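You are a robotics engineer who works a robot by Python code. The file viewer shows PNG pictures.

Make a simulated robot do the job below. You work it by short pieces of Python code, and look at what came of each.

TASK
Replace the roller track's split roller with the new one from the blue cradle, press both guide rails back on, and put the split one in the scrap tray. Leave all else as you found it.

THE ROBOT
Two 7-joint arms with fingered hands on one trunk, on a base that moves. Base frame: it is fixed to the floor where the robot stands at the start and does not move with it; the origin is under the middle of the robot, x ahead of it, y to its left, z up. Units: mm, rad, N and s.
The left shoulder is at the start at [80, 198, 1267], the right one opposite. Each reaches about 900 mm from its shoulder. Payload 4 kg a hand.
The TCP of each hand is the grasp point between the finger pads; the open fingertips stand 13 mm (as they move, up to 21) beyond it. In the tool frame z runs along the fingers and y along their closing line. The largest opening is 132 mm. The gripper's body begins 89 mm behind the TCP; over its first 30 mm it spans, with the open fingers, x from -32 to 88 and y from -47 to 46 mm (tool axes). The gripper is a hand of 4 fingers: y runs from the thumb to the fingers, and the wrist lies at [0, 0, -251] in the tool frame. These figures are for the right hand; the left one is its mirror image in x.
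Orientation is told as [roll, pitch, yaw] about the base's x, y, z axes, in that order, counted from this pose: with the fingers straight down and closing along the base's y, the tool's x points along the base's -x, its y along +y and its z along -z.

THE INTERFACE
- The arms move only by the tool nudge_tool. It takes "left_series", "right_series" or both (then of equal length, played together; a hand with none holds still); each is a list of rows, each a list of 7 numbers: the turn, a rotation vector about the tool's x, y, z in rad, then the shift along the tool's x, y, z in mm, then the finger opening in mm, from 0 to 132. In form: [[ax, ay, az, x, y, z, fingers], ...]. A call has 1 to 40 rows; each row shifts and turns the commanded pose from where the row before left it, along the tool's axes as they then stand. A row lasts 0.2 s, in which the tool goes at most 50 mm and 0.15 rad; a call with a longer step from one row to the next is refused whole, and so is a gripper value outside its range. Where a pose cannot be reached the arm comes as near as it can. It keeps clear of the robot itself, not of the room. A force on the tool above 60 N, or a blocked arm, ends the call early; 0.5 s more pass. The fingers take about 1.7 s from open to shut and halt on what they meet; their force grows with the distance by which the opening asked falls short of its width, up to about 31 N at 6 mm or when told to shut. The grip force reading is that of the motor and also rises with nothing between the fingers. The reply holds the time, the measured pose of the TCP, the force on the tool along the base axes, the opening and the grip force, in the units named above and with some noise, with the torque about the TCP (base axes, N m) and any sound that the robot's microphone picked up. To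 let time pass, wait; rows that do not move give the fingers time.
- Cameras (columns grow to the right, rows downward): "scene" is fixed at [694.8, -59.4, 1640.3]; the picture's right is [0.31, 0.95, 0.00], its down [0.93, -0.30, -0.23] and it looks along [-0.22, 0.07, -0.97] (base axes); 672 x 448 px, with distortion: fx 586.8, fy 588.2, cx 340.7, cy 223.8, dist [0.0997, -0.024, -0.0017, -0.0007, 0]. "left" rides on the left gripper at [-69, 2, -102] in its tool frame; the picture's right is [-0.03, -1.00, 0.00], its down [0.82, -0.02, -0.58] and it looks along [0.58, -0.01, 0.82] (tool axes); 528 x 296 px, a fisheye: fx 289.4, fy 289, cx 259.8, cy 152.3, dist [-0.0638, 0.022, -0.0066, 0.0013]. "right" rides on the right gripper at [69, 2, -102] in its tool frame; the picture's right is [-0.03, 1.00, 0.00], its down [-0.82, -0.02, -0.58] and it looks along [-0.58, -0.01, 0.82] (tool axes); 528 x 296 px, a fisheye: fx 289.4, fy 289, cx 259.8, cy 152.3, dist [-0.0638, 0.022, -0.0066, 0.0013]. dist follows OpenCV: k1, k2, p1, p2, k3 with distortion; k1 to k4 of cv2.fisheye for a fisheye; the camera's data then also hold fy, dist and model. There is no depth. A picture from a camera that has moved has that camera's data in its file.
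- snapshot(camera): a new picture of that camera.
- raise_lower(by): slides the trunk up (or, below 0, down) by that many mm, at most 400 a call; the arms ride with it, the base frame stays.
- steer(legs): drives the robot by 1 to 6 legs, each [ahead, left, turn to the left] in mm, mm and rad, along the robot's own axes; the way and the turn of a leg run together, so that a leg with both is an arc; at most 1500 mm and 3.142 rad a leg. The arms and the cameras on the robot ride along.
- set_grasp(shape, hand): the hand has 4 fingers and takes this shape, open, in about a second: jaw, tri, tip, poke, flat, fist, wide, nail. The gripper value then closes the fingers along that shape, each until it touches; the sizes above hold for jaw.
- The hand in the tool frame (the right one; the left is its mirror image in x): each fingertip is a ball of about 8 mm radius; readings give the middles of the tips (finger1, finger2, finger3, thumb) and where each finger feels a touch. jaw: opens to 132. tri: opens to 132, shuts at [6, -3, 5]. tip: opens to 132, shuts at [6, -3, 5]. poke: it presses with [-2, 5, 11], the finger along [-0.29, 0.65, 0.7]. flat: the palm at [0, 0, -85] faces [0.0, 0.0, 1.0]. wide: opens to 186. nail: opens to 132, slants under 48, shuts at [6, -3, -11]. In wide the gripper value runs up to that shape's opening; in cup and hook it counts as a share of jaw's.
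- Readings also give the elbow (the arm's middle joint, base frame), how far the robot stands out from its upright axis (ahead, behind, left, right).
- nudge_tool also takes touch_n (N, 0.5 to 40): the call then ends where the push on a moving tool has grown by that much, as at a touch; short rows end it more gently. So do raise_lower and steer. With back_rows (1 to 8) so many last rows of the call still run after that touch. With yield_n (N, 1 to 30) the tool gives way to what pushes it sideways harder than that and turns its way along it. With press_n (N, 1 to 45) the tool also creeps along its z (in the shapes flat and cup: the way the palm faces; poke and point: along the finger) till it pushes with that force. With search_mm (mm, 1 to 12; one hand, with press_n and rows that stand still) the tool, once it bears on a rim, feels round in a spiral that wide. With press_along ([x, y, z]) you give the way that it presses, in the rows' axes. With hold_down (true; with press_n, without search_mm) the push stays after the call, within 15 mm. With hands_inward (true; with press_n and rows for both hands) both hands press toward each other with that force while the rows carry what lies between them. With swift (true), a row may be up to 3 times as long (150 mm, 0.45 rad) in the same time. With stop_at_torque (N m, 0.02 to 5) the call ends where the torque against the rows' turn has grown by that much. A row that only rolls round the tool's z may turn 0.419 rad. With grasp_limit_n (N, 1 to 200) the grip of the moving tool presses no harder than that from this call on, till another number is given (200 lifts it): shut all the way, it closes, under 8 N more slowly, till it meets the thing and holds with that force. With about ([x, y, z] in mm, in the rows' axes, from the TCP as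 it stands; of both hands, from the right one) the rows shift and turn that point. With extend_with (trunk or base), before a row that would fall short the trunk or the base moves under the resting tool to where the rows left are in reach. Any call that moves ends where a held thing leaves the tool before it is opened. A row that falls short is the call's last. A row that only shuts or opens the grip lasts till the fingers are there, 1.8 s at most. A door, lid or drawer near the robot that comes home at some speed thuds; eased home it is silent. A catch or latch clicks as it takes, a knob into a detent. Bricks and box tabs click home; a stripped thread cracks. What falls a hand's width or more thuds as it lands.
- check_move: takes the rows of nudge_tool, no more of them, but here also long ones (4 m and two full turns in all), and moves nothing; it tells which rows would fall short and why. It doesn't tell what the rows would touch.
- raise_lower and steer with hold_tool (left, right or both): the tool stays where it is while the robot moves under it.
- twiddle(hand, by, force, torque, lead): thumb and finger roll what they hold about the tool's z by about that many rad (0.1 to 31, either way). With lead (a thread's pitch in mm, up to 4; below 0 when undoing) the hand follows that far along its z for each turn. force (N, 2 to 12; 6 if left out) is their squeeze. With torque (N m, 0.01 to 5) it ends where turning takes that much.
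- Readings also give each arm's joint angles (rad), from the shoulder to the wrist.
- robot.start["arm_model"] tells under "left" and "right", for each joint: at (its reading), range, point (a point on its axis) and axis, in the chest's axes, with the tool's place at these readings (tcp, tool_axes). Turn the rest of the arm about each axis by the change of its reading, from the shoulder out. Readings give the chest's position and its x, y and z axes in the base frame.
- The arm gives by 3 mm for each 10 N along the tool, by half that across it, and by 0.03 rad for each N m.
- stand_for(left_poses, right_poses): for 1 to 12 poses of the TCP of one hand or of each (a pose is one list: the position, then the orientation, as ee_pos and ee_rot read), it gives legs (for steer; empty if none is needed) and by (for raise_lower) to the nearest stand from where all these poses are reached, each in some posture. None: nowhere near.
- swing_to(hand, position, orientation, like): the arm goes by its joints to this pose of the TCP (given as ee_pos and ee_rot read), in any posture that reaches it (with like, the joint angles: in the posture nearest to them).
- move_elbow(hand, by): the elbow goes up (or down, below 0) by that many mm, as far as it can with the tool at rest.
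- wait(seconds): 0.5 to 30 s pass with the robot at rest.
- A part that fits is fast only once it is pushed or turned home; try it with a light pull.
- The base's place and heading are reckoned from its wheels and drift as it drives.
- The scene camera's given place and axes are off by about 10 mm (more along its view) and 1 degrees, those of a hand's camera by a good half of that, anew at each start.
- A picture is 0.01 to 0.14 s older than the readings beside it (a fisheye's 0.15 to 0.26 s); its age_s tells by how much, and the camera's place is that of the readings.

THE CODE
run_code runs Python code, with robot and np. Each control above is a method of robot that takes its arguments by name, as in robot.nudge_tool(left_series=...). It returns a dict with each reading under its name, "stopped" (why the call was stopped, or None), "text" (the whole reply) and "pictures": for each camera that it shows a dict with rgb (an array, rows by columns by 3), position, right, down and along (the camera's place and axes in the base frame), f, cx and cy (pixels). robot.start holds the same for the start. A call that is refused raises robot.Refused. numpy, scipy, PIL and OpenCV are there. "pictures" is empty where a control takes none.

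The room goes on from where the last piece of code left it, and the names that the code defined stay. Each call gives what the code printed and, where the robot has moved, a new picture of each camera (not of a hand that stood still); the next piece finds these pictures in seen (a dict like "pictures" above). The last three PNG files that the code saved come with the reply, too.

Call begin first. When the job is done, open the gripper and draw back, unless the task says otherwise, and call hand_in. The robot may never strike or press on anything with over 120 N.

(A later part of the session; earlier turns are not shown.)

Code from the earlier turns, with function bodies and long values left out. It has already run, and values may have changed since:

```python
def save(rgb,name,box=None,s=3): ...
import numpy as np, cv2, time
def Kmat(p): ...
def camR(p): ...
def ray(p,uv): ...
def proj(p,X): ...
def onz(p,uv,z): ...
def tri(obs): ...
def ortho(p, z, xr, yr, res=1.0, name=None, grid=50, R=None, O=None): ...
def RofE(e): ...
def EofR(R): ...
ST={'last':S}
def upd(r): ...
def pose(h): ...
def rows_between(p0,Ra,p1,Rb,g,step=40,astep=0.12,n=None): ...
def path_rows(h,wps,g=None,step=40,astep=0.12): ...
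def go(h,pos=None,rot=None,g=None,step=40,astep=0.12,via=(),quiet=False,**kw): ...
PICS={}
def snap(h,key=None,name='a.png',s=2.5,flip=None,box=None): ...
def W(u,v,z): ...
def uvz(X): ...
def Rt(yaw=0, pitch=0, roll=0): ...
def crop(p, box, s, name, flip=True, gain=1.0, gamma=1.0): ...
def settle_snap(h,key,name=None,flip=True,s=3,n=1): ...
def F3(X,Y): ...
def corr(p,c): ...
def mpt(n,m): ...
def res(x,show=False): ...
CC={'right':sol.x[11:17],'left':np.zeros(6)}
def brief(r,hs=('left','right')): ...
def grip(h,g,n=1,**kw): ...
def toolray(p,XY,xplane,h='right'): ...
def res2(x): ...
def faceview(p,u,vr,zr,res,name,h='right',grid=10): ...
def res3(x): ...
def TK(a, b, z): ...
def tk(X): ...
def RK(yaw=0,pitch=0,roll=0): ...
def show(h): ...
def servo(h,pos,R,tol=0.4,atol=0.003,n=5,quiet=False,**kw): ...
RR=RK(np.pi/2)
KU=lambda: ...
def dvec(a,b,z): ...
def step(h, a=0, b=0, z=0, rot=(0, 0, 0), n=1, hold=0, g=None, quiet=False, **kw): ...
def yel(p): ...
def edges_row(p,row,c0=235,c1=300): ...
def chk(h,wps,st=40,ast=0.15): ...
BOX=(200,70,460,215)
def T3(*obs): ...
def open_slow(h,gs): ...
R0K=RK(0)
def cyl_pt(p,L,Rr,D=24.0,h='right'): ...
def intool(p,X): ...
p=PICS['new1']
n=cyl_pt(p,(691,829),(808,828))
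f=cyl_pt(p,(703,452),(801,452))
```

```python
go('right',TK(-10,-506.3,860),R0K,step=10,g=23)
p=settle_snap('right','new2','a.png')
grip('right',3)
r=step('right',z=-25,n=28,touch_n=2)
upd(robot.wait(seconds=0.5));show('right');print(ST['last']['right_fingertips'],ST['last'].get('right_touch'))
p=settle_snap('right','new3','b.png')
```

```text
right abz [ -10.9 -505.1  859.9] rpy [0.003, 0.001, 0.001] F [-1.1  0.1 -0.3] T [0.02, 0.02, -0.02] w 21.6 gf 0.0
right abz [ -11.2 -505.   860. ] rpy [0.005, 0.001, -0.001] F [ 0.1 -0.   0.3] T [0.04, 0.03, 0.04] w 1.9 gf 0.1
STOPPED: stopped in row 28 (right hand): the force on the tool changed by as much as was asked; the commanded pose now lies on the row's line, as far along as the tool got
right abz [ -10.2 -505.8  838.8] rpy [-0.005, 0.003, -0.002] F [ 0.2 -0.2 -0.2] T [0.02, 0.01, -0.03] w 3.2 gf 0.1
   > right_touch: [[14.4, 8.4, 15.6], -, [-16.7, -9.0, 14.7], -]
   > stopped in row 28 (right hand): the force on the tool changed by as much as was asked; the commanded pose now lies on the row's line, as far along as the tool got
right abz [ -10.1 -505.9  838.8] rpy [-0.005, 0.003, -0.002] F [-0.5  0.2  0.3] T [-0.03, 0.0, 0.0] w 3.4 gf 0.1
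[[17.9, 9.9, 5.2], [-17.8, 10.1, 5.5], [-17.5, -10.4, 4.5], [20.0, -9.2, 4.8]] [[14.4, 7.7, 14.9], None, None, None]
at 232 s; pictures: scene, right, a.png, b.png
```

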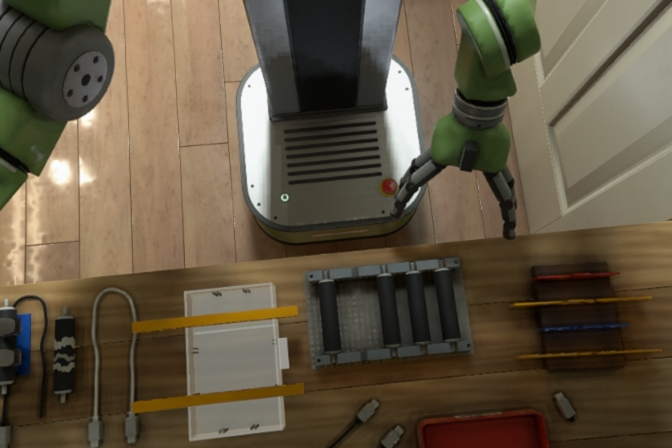

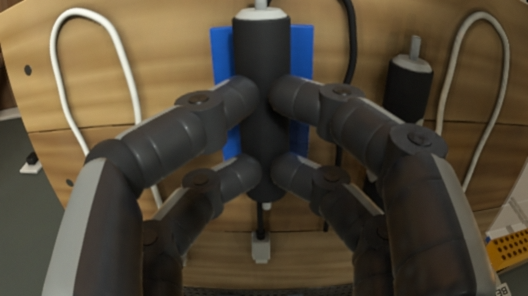

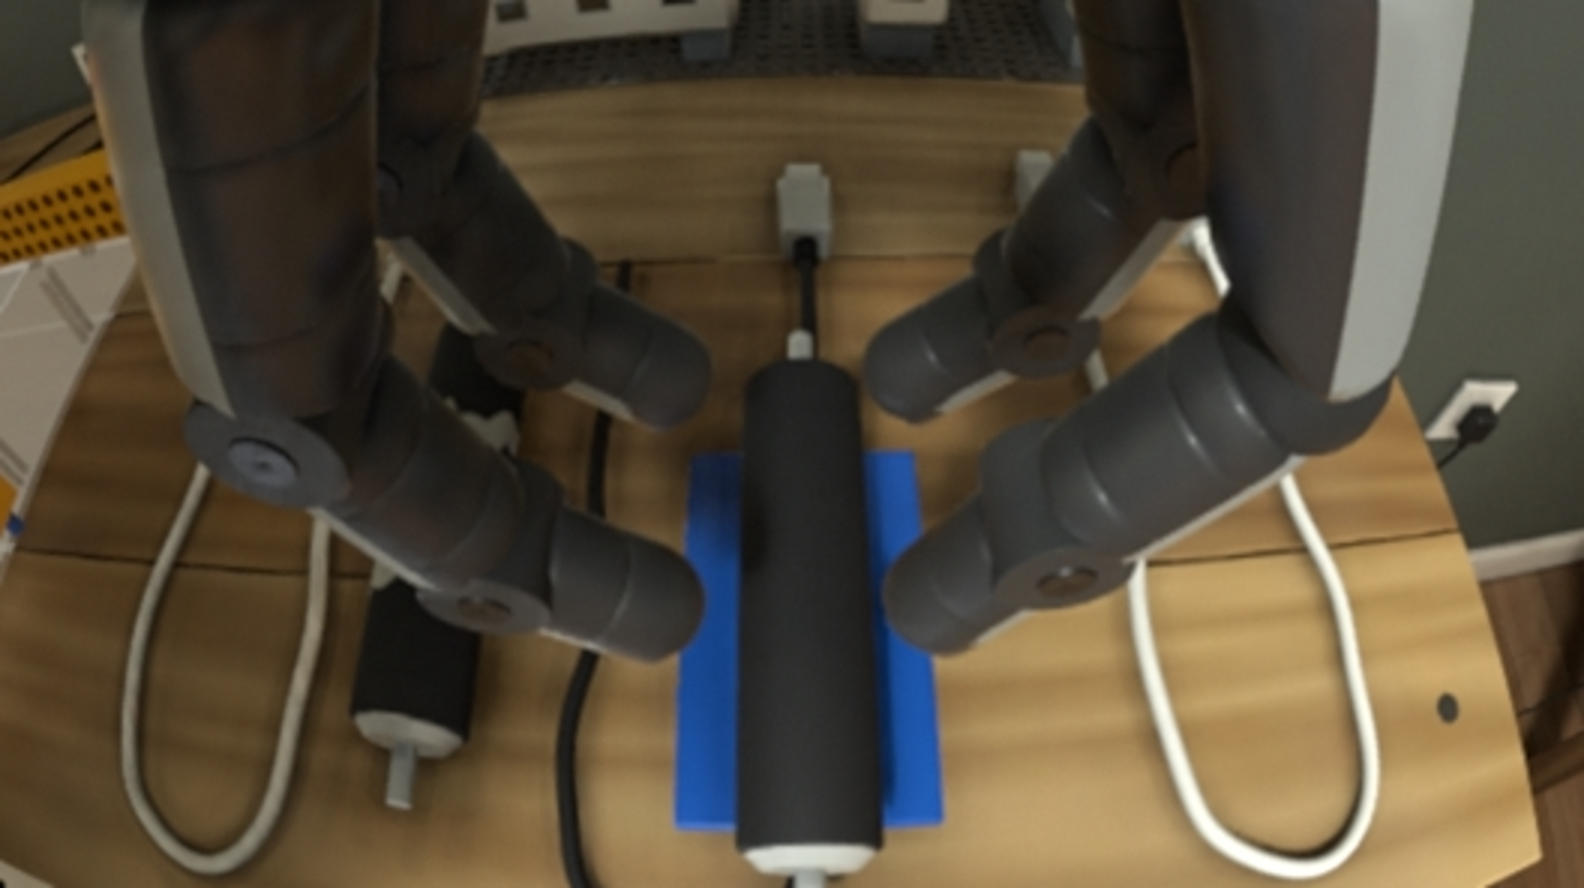

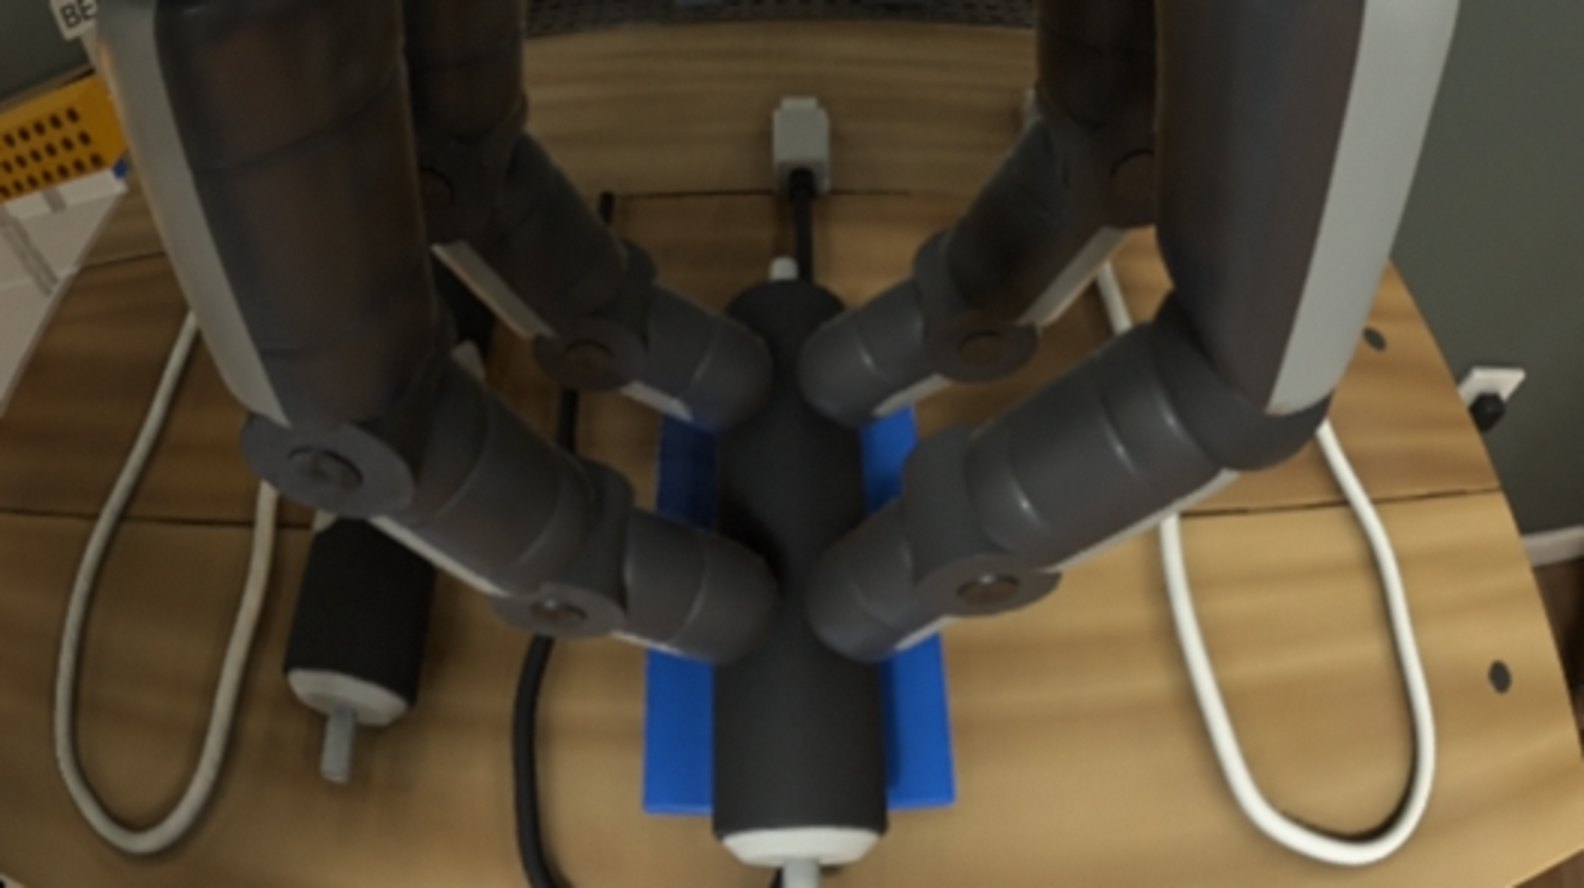

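```python
step('right',z=6,n=2)
grip('right',30)
go('right',TK(-10.3,-506,834),R0K,step=4,touch_n=3)
go('right',TK(-10.3,-506,827.8),R0K,step=2,touch_n=3)
p=settle_snap('right','new4','a.png');show('right')
grip('right',0,grasp_limit_n=10)
upd(robot.wait(seconds=0.5));show('right');print(ST['last']['right_fingertips'],ST['last'].get('right_touch'))
r=step('right',z=20,n=10,hold=1)
p=settle_snap('right','new5','b.png')
```

```text
right abz [ -10.1 -507.   843.6] rpy [-0.005, 0.003, -0.0] F [-0.7  1.3 -0.3] T [0.0, -0.02, -0.01] w 3.7 gf 0.1
right abz [ -10.  -506.9  843.5] rpy [-0.005, 0.003, -0.0] F [ 0.   0.1 -0.2] T [-0.02, -0.01, -0.01] w 30.4 gf 0.0
right abz [  -9.8 -505.5  834.3] rpy [0.005, 0.003, -0.001] F [0.7 0.5 0.2] T [-0.01, -0.0, 0.01] w 30.4 gf 0.0
right abz [ -10.  -506.   828.3] rpy [-0.0, -0.006, 0.001] F [-0.  -0.4  0.3] T [0.02, -0.02, 0.01] w 30.4 gf 0.1
right abz [ -10.1 -506.   828.3] rpy [-0.0, -0.006, 0.001] F [ 0.3 -0.2  0.2] T [-0.01, 0.01, -0.02] w 30.4 gf 0.1
right abz [ -10.1 -506.   828.6] rpy [-0.0, -0.006, 0.001] F [-0.3 -0.1  0.4] T [0.01, -0.01, 0.02] w 17.4 gf 4.7
   > right_touch: [[17.9, 10.4, 7.9], [-17.9, 11.7, 8.2], [-18.1, -11.1, 7.6], [18.6, -11.3, 8.2]]
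right abz [ -10.1 -506.   828.6] rpy [-0.0, -0.006, 0.001] F [-0.1 -0.   0.9] T [0.02, 0.0, 0.02] w 18.2 gf 5.2
[[17.6, 15.6, 4.6], [-18.0, 16.3, 5.1], [-18.3, -15.5, 4.6], [19.5, -15.9, 5.1]] [[18.1, 9.9, 8.5], [-18.1, 11.6, 8.1], [-17.3, -11.1, 7.6], [18.2, -10.3, 8.3]]
right abz [ -10.8 -506.1  847.5] rpy [-0.002, -0.006, 0.001] F [ 0.5 -0.2 -0.1] T [-0.02, -0.04, -0.01] w 18.2 gf 5.0
   > right_touch: [[18.3, 9.5, 8.3], [-18.8, 9.9, 8.2], [-18.3, -11.2, 8.1], [19.2, -11.6, 8.0]]
at 241 s; pictures: scene, right, a.png, b.png
```

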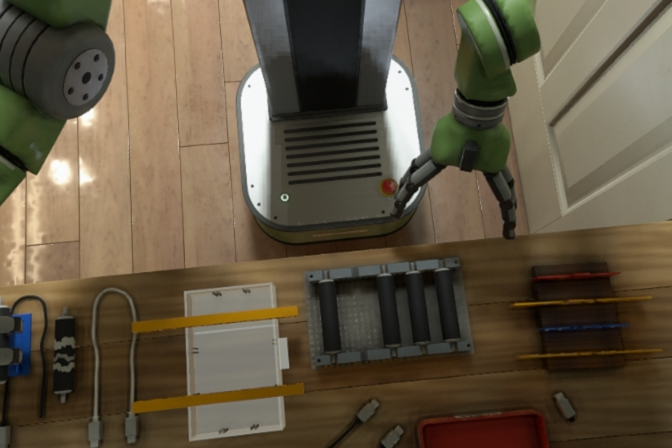

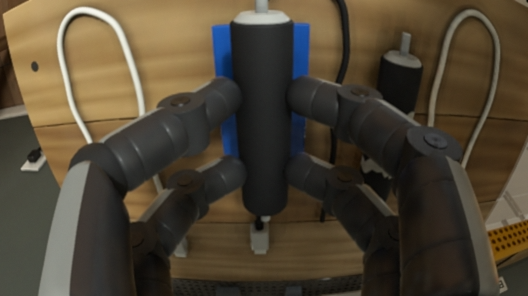

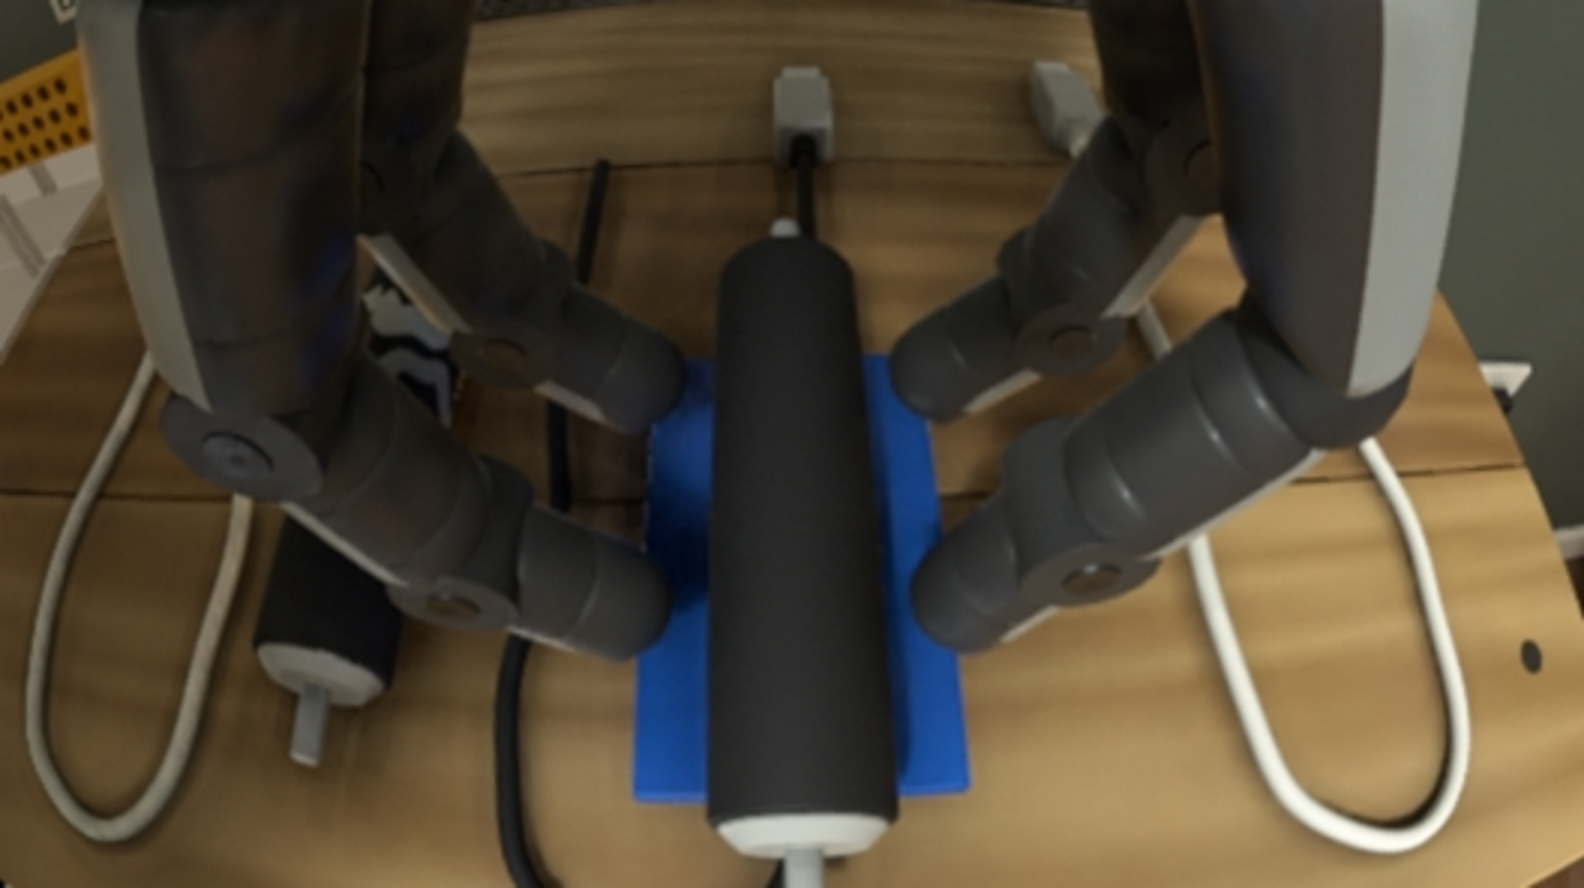

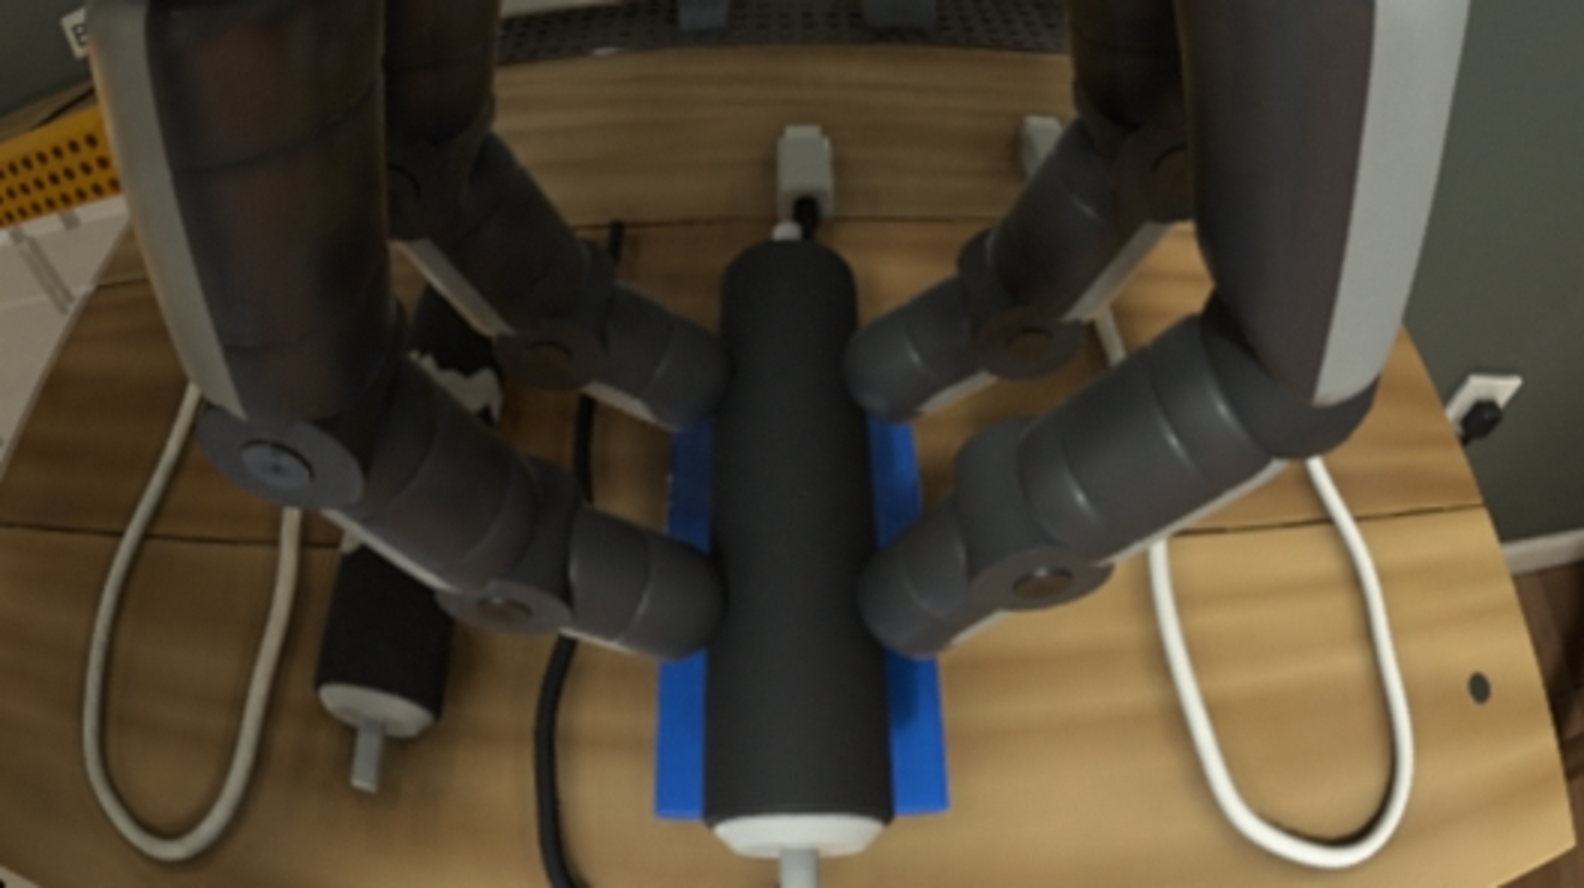

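```python
def shift(p1,p2,box):
    x0,y0,x1,y1=box
    a=cv2.cvtColor(np.ascontiguousarray(p1['rgb'][::-1,::-1]),cv2.COLOR_RGB2GRAY).astype(np.float32)
    b=cv2.cvtColor(np.ascontiguousarray(p2['rgb'][::-1,::-1]),cv2.COLOR_RGB2GRAY).astype(np.float32)
    Wm=np.float32([[1,0,x0],[0,1,y0]])
    cc,Wm=cv2.findTransformECC(a[y0:y1,x0:x1],b,Wm,cv2.MOTION_TRANSLATION,(3,100,1e-5),None,3)
    return np.round([Wm[0,2]-x0,Wm[1,2]-y0,cc],2).tolist()
upd(robot.wait(seconds=8));show('right');print(ST['last'].get('right_touch'))
p=settle_snap('right','new6',None)
print(shift(PICS['new5'],p,(245,262,290,290)),shift(PICS['new5'],p,(248,72,278,92)))
```

```text
right abz [ -10.8 -506.1  847.3] rpy [-0.0, -0.006, 0.001] F [ 0.1  0.1 -0.3] T [0.0, 0.0, -0.02] w 18.2 gf 5.3
[[18.2, 11.4, 8.4], [-18.4, 9.5, 7.6], [-19.1, -11.5, 7.9], [19.1, -11.7, 7.4]]
[-0.37, 0.06, 1.0] [0.01, -0.03, 1.0]
at 249 s; pictures: scene
```

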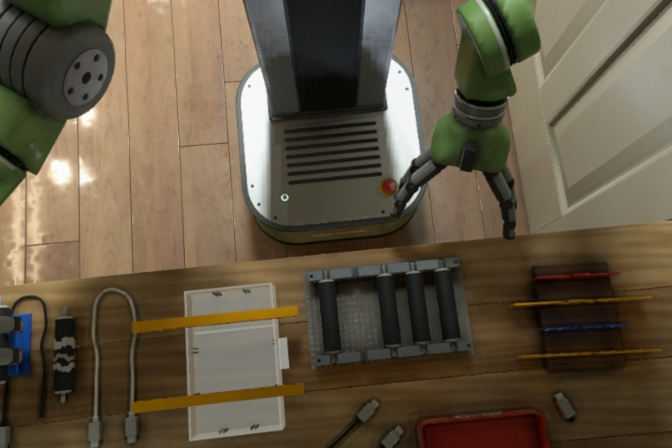

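```python
go('right',TK(-10,-506,915),R0K,step=8)
go('right',TK(-0.5,-41,915),R0K,step=13)
go('right',TK(-0.5,-41,863.7),R0K,step=7,touch_n=3)
p=settle_snap('right','new7','a.png');show('right')
print('in hand',shift(PICS['new5'],p,(250,268,285,290)))
print('vs roll7 L',shift(PICS['roll7'],p,(20,250,130,292)),'R',shift(PICS['roll7'],p,(320,262,410,295)))
```

```text
right abz [ -10.8 -506.9  916.2] rpy [-0.003, 0.003, -0.0] F [ 0.  -0.2 -0.8] T [0.01, 0.01, 0.02] w 18.2 gf 5.6
   > right_touch: [[18.2, 11.0, 8.2], [-17.8, 9.9, 8.2], [-17.4, -10.6, 8.7], [19.1, -10.4, 8.7]]
right abz [  0.6 -40.7 913.8] rpy [-0.003, 0.004, -0.0] F [-0.2  0.2  0.3] T [0.0, 0.03, -0.04] w 18.4 gf 5.4
   > right_touch: [[17.9, 9.7, 8.0], [-19.1, 10.8, 8.2], [-18.3, -9.3, 6.4], [19.4, -10.4, 7.7]]
right abz [ -0.7 -41.8 864. ] rpy [0.004, -0.003, -0.001] F [ 0.8 -0.3 -0.9] T [0.0, 0.0, 0.03] w 18.3 gf 4.7
   > right_touch: [[17.8, 9.9, 8.0], [-17.9, 9.9, 8.8], [-18.0, -10.0, 7.5], [19.7, -10.4, 8.0]]
right abz [ -0.7 -41.4 863.9] rpy [0.004, -0.003, -0.001] F [-0.2  0.1 -0.4] T [0.04, -0.02, 0.0] w 18.0 gf 5.1
in hand [-0.02, -0.56, 0.92]
vs roll7 L [1.26, 1.62, 1.0] R [-0.53, 1.97, 1.0]
at 263 s; pictures: scene, right, a.png
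```

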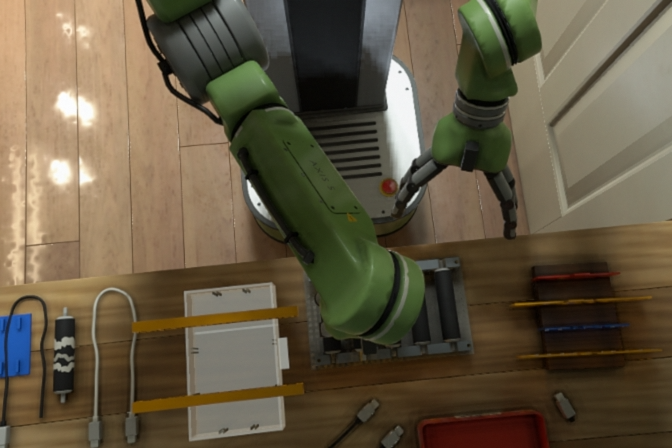

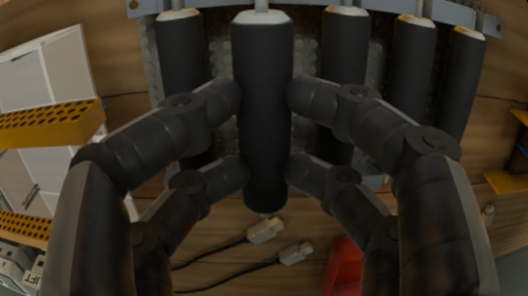

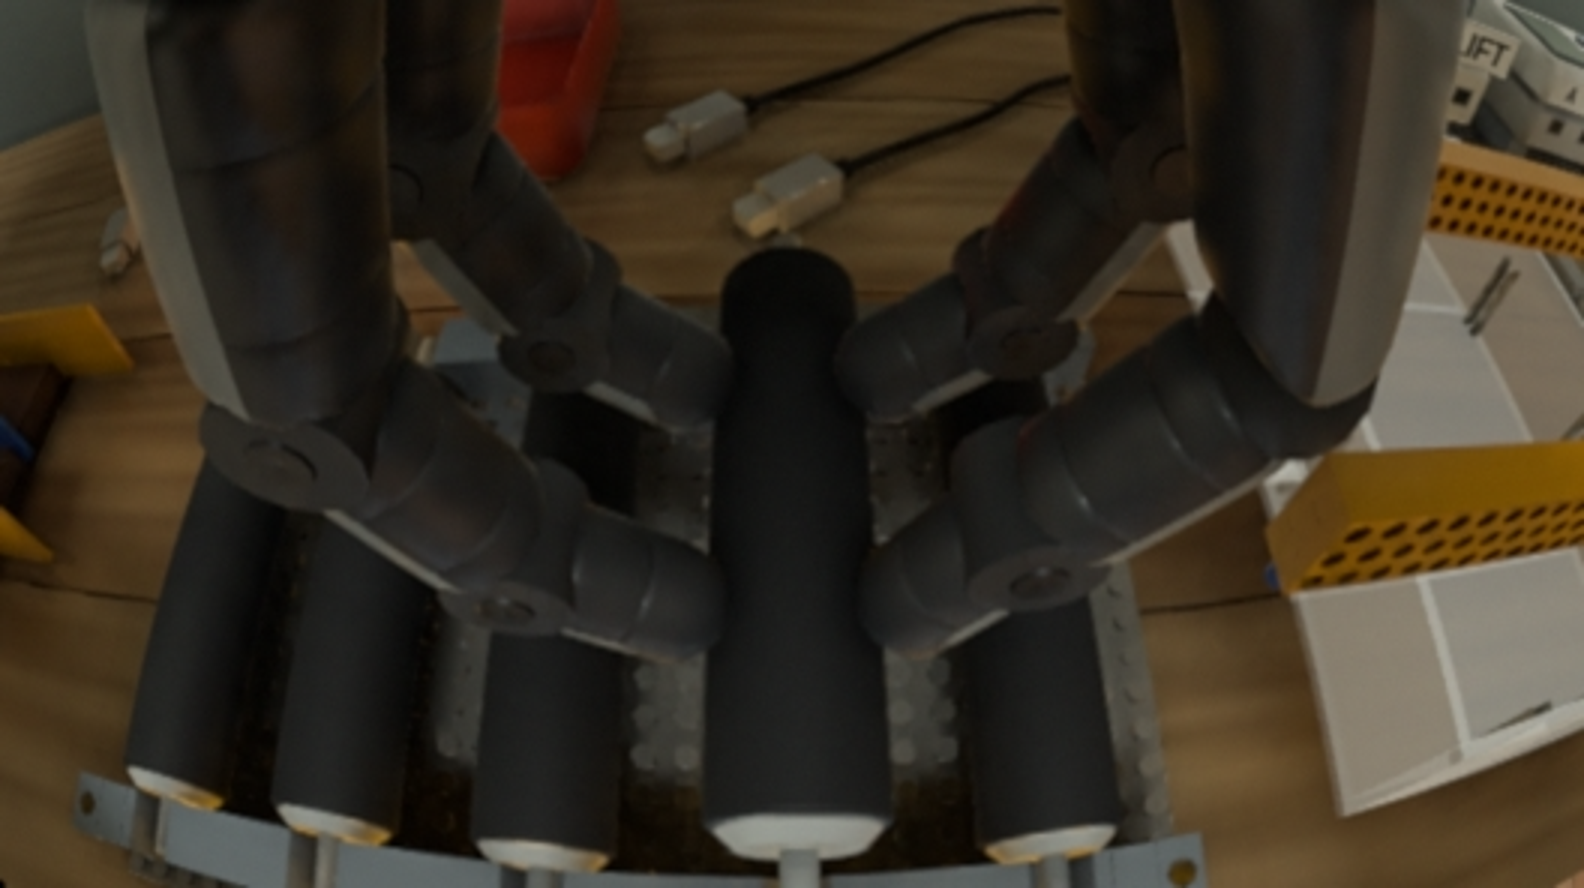

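```python
r=step('right',a=-0.5,b=0.3,z=-13,n=6,touch_n=2)
p=settle_snap('right','new8','a.png');show('right')
if not r['stopped']:
    r=step('right',z=-15,n=18,touch_n=2)
p=settle_snap('right','new9','b.png');show('right')
p=settle_snap('left','L9',None);crop(p,BOX,6,'c.png',gamma=0.8)
```

```text
right abz [ -1.  -41.9 851.8] rpy [0.004, -0.003, -0.001] F [-0.5  0.8 -0.8] T [-0.02, 0.03, 0.0] w 18.0 gf 4.4
   > right_touch: [[18.7, 10.4, 8.3], [-18.9, 8.8, 8.0], [-18.3, -10.0, 6.6], [18.5, -10.4, 7.9]]
right abz [ -1.  -42.3 851.4] rpy [0.004, -0.003, -0.001] F [-0.2 -0.1 -0.2] T [0.01, -0.02, 0.01] w 18.0 gf 5.6
STOPPED: stopped in row 12 (right hand): the force on the tool changed by as much as was asked; the commanded pose now lies on the row's line, as far along as the tool got
right abz [ -0.6 -40.  844.2] rpy [0.006, -0.005, -0.001] F [0.  1.4 2.8] T [0.04, -0.0, -0.02] w 14.6 gf 5.3
   > right_touch: [[19.5, 8.3, 11.0], [-17.3, 6.9, 12.2], [-15.2, -7.3, 12.1], -]
   > stopped in row 12 (right hand): the force on the tool changed by as much as was asked; the commanded pose now lies on the row's line, as far along as the tool got
right abz [ -0.6 -40.  844.2] rpy [0.006, -0.005, -0.001] F [-0.1  1.3  2.9] T [0.04, 0.03, -0.05] w 14.5 gf 5.2
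at 271 s; pictures: scene, right, a.png, b.png, c.png
```

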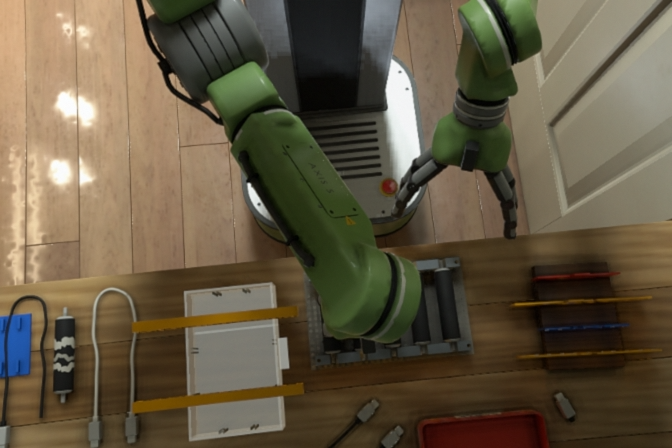

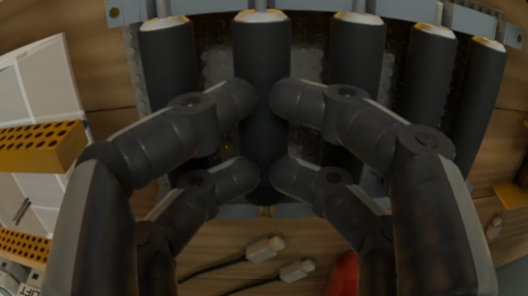

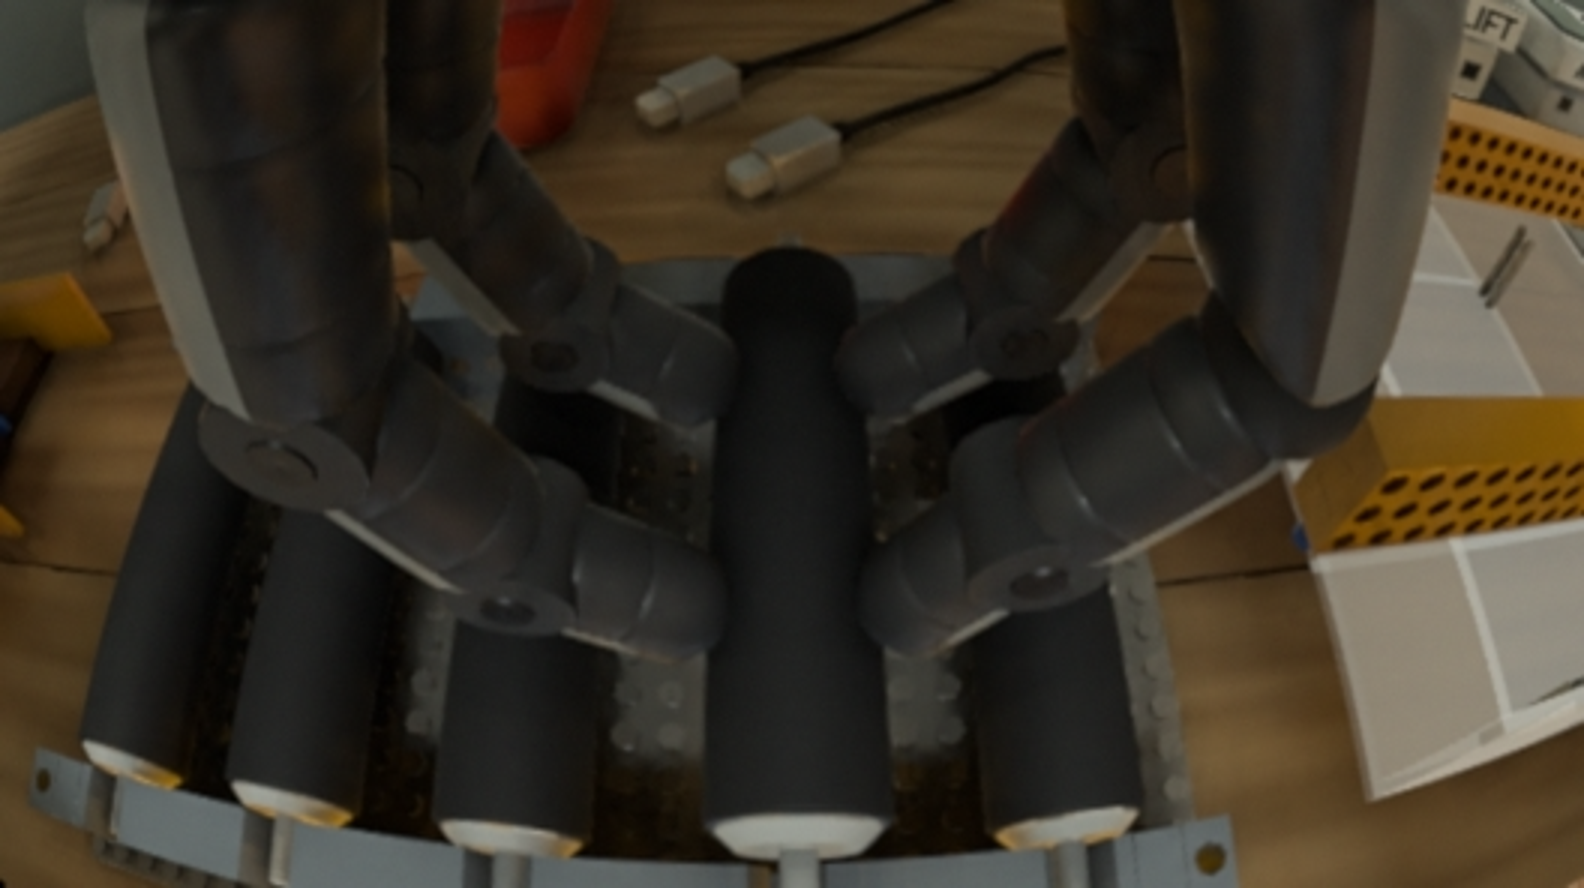

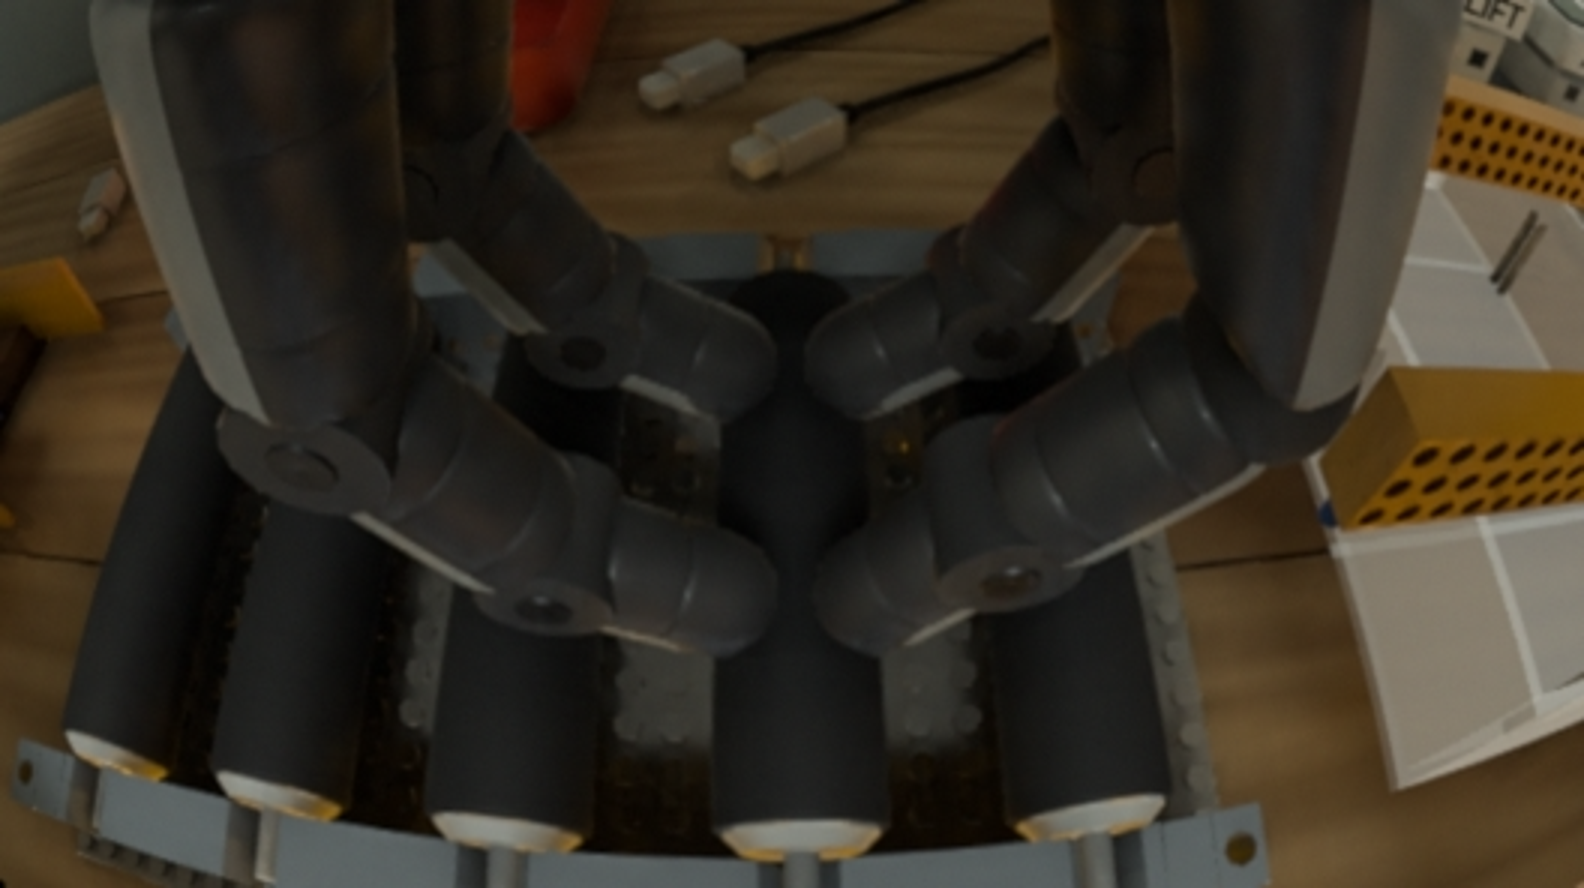

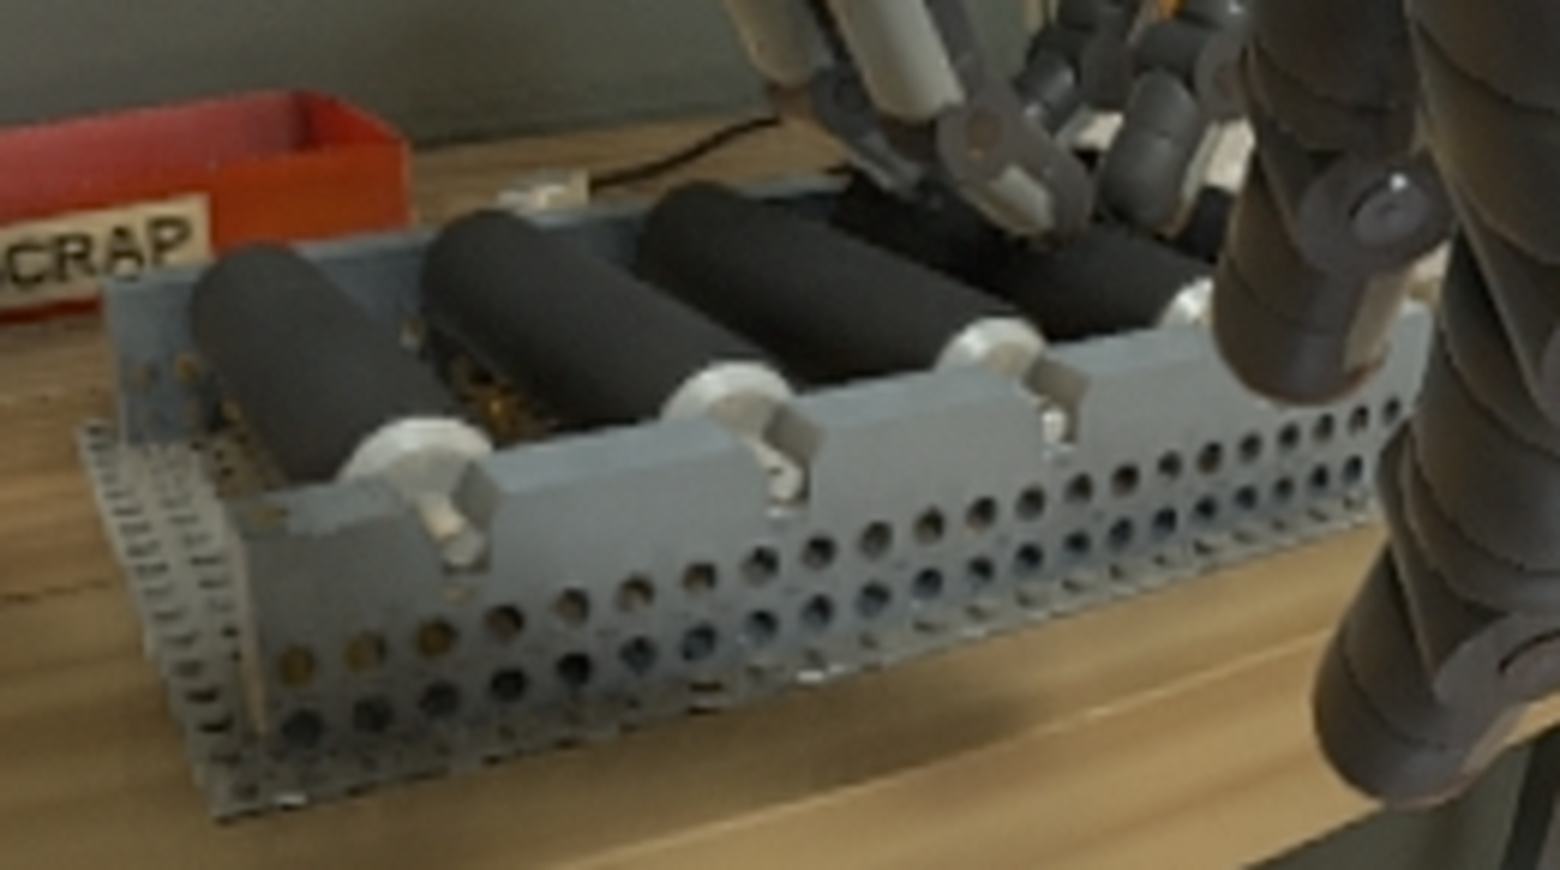

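```python
step('right',z=4,n=2,g=22)
go('right',TK(0,-40,876),R0K,step=8,g=50)
p=settle_snap('right','new10','a.png')
go('right',TK(0,-30,915),R0K,step=15,g=132)
go('right',TK(0,-60,925),RR,step=15)
p=settle_snap('right','bare90','b.png')
p=settle_snap('left','L10',None);crop(p,BOX,6,'c.png',gamma=0.8)
```

```text
right abz [ -1.5 -41.8 848. ] rpy [0.004, -0.003, -0.001] F [-0.3 -1.4 -0.5] T [0.02, -0.06, 0.01] w 21.9 gf 0.0
right abz [  1.2 -37.8 874.2] rpy [-0.005, -0.004, -0.0] F [ 0.4  0.2 -0.9] T [0.02, -0.02, 0.01] w 50.1 gf 0.0
right abz [  0.8 -29.8 915.5] rpy [0.0, 0.001, 0.001] F [ 0.  -0.1  0. ] T [0.0, 0.0, -0.01] w 118.3 gf 0.0
right abz [  0.2 -61.  925.6] rpy [-0.001, 0.003, 1.571] F [-0.6 -0.3  0.7] T [0.02, -0.01, -0.01] w 132.1 gf 0.0
at 281 s; pictures: scene, right, a.png, b.png, c.png
```

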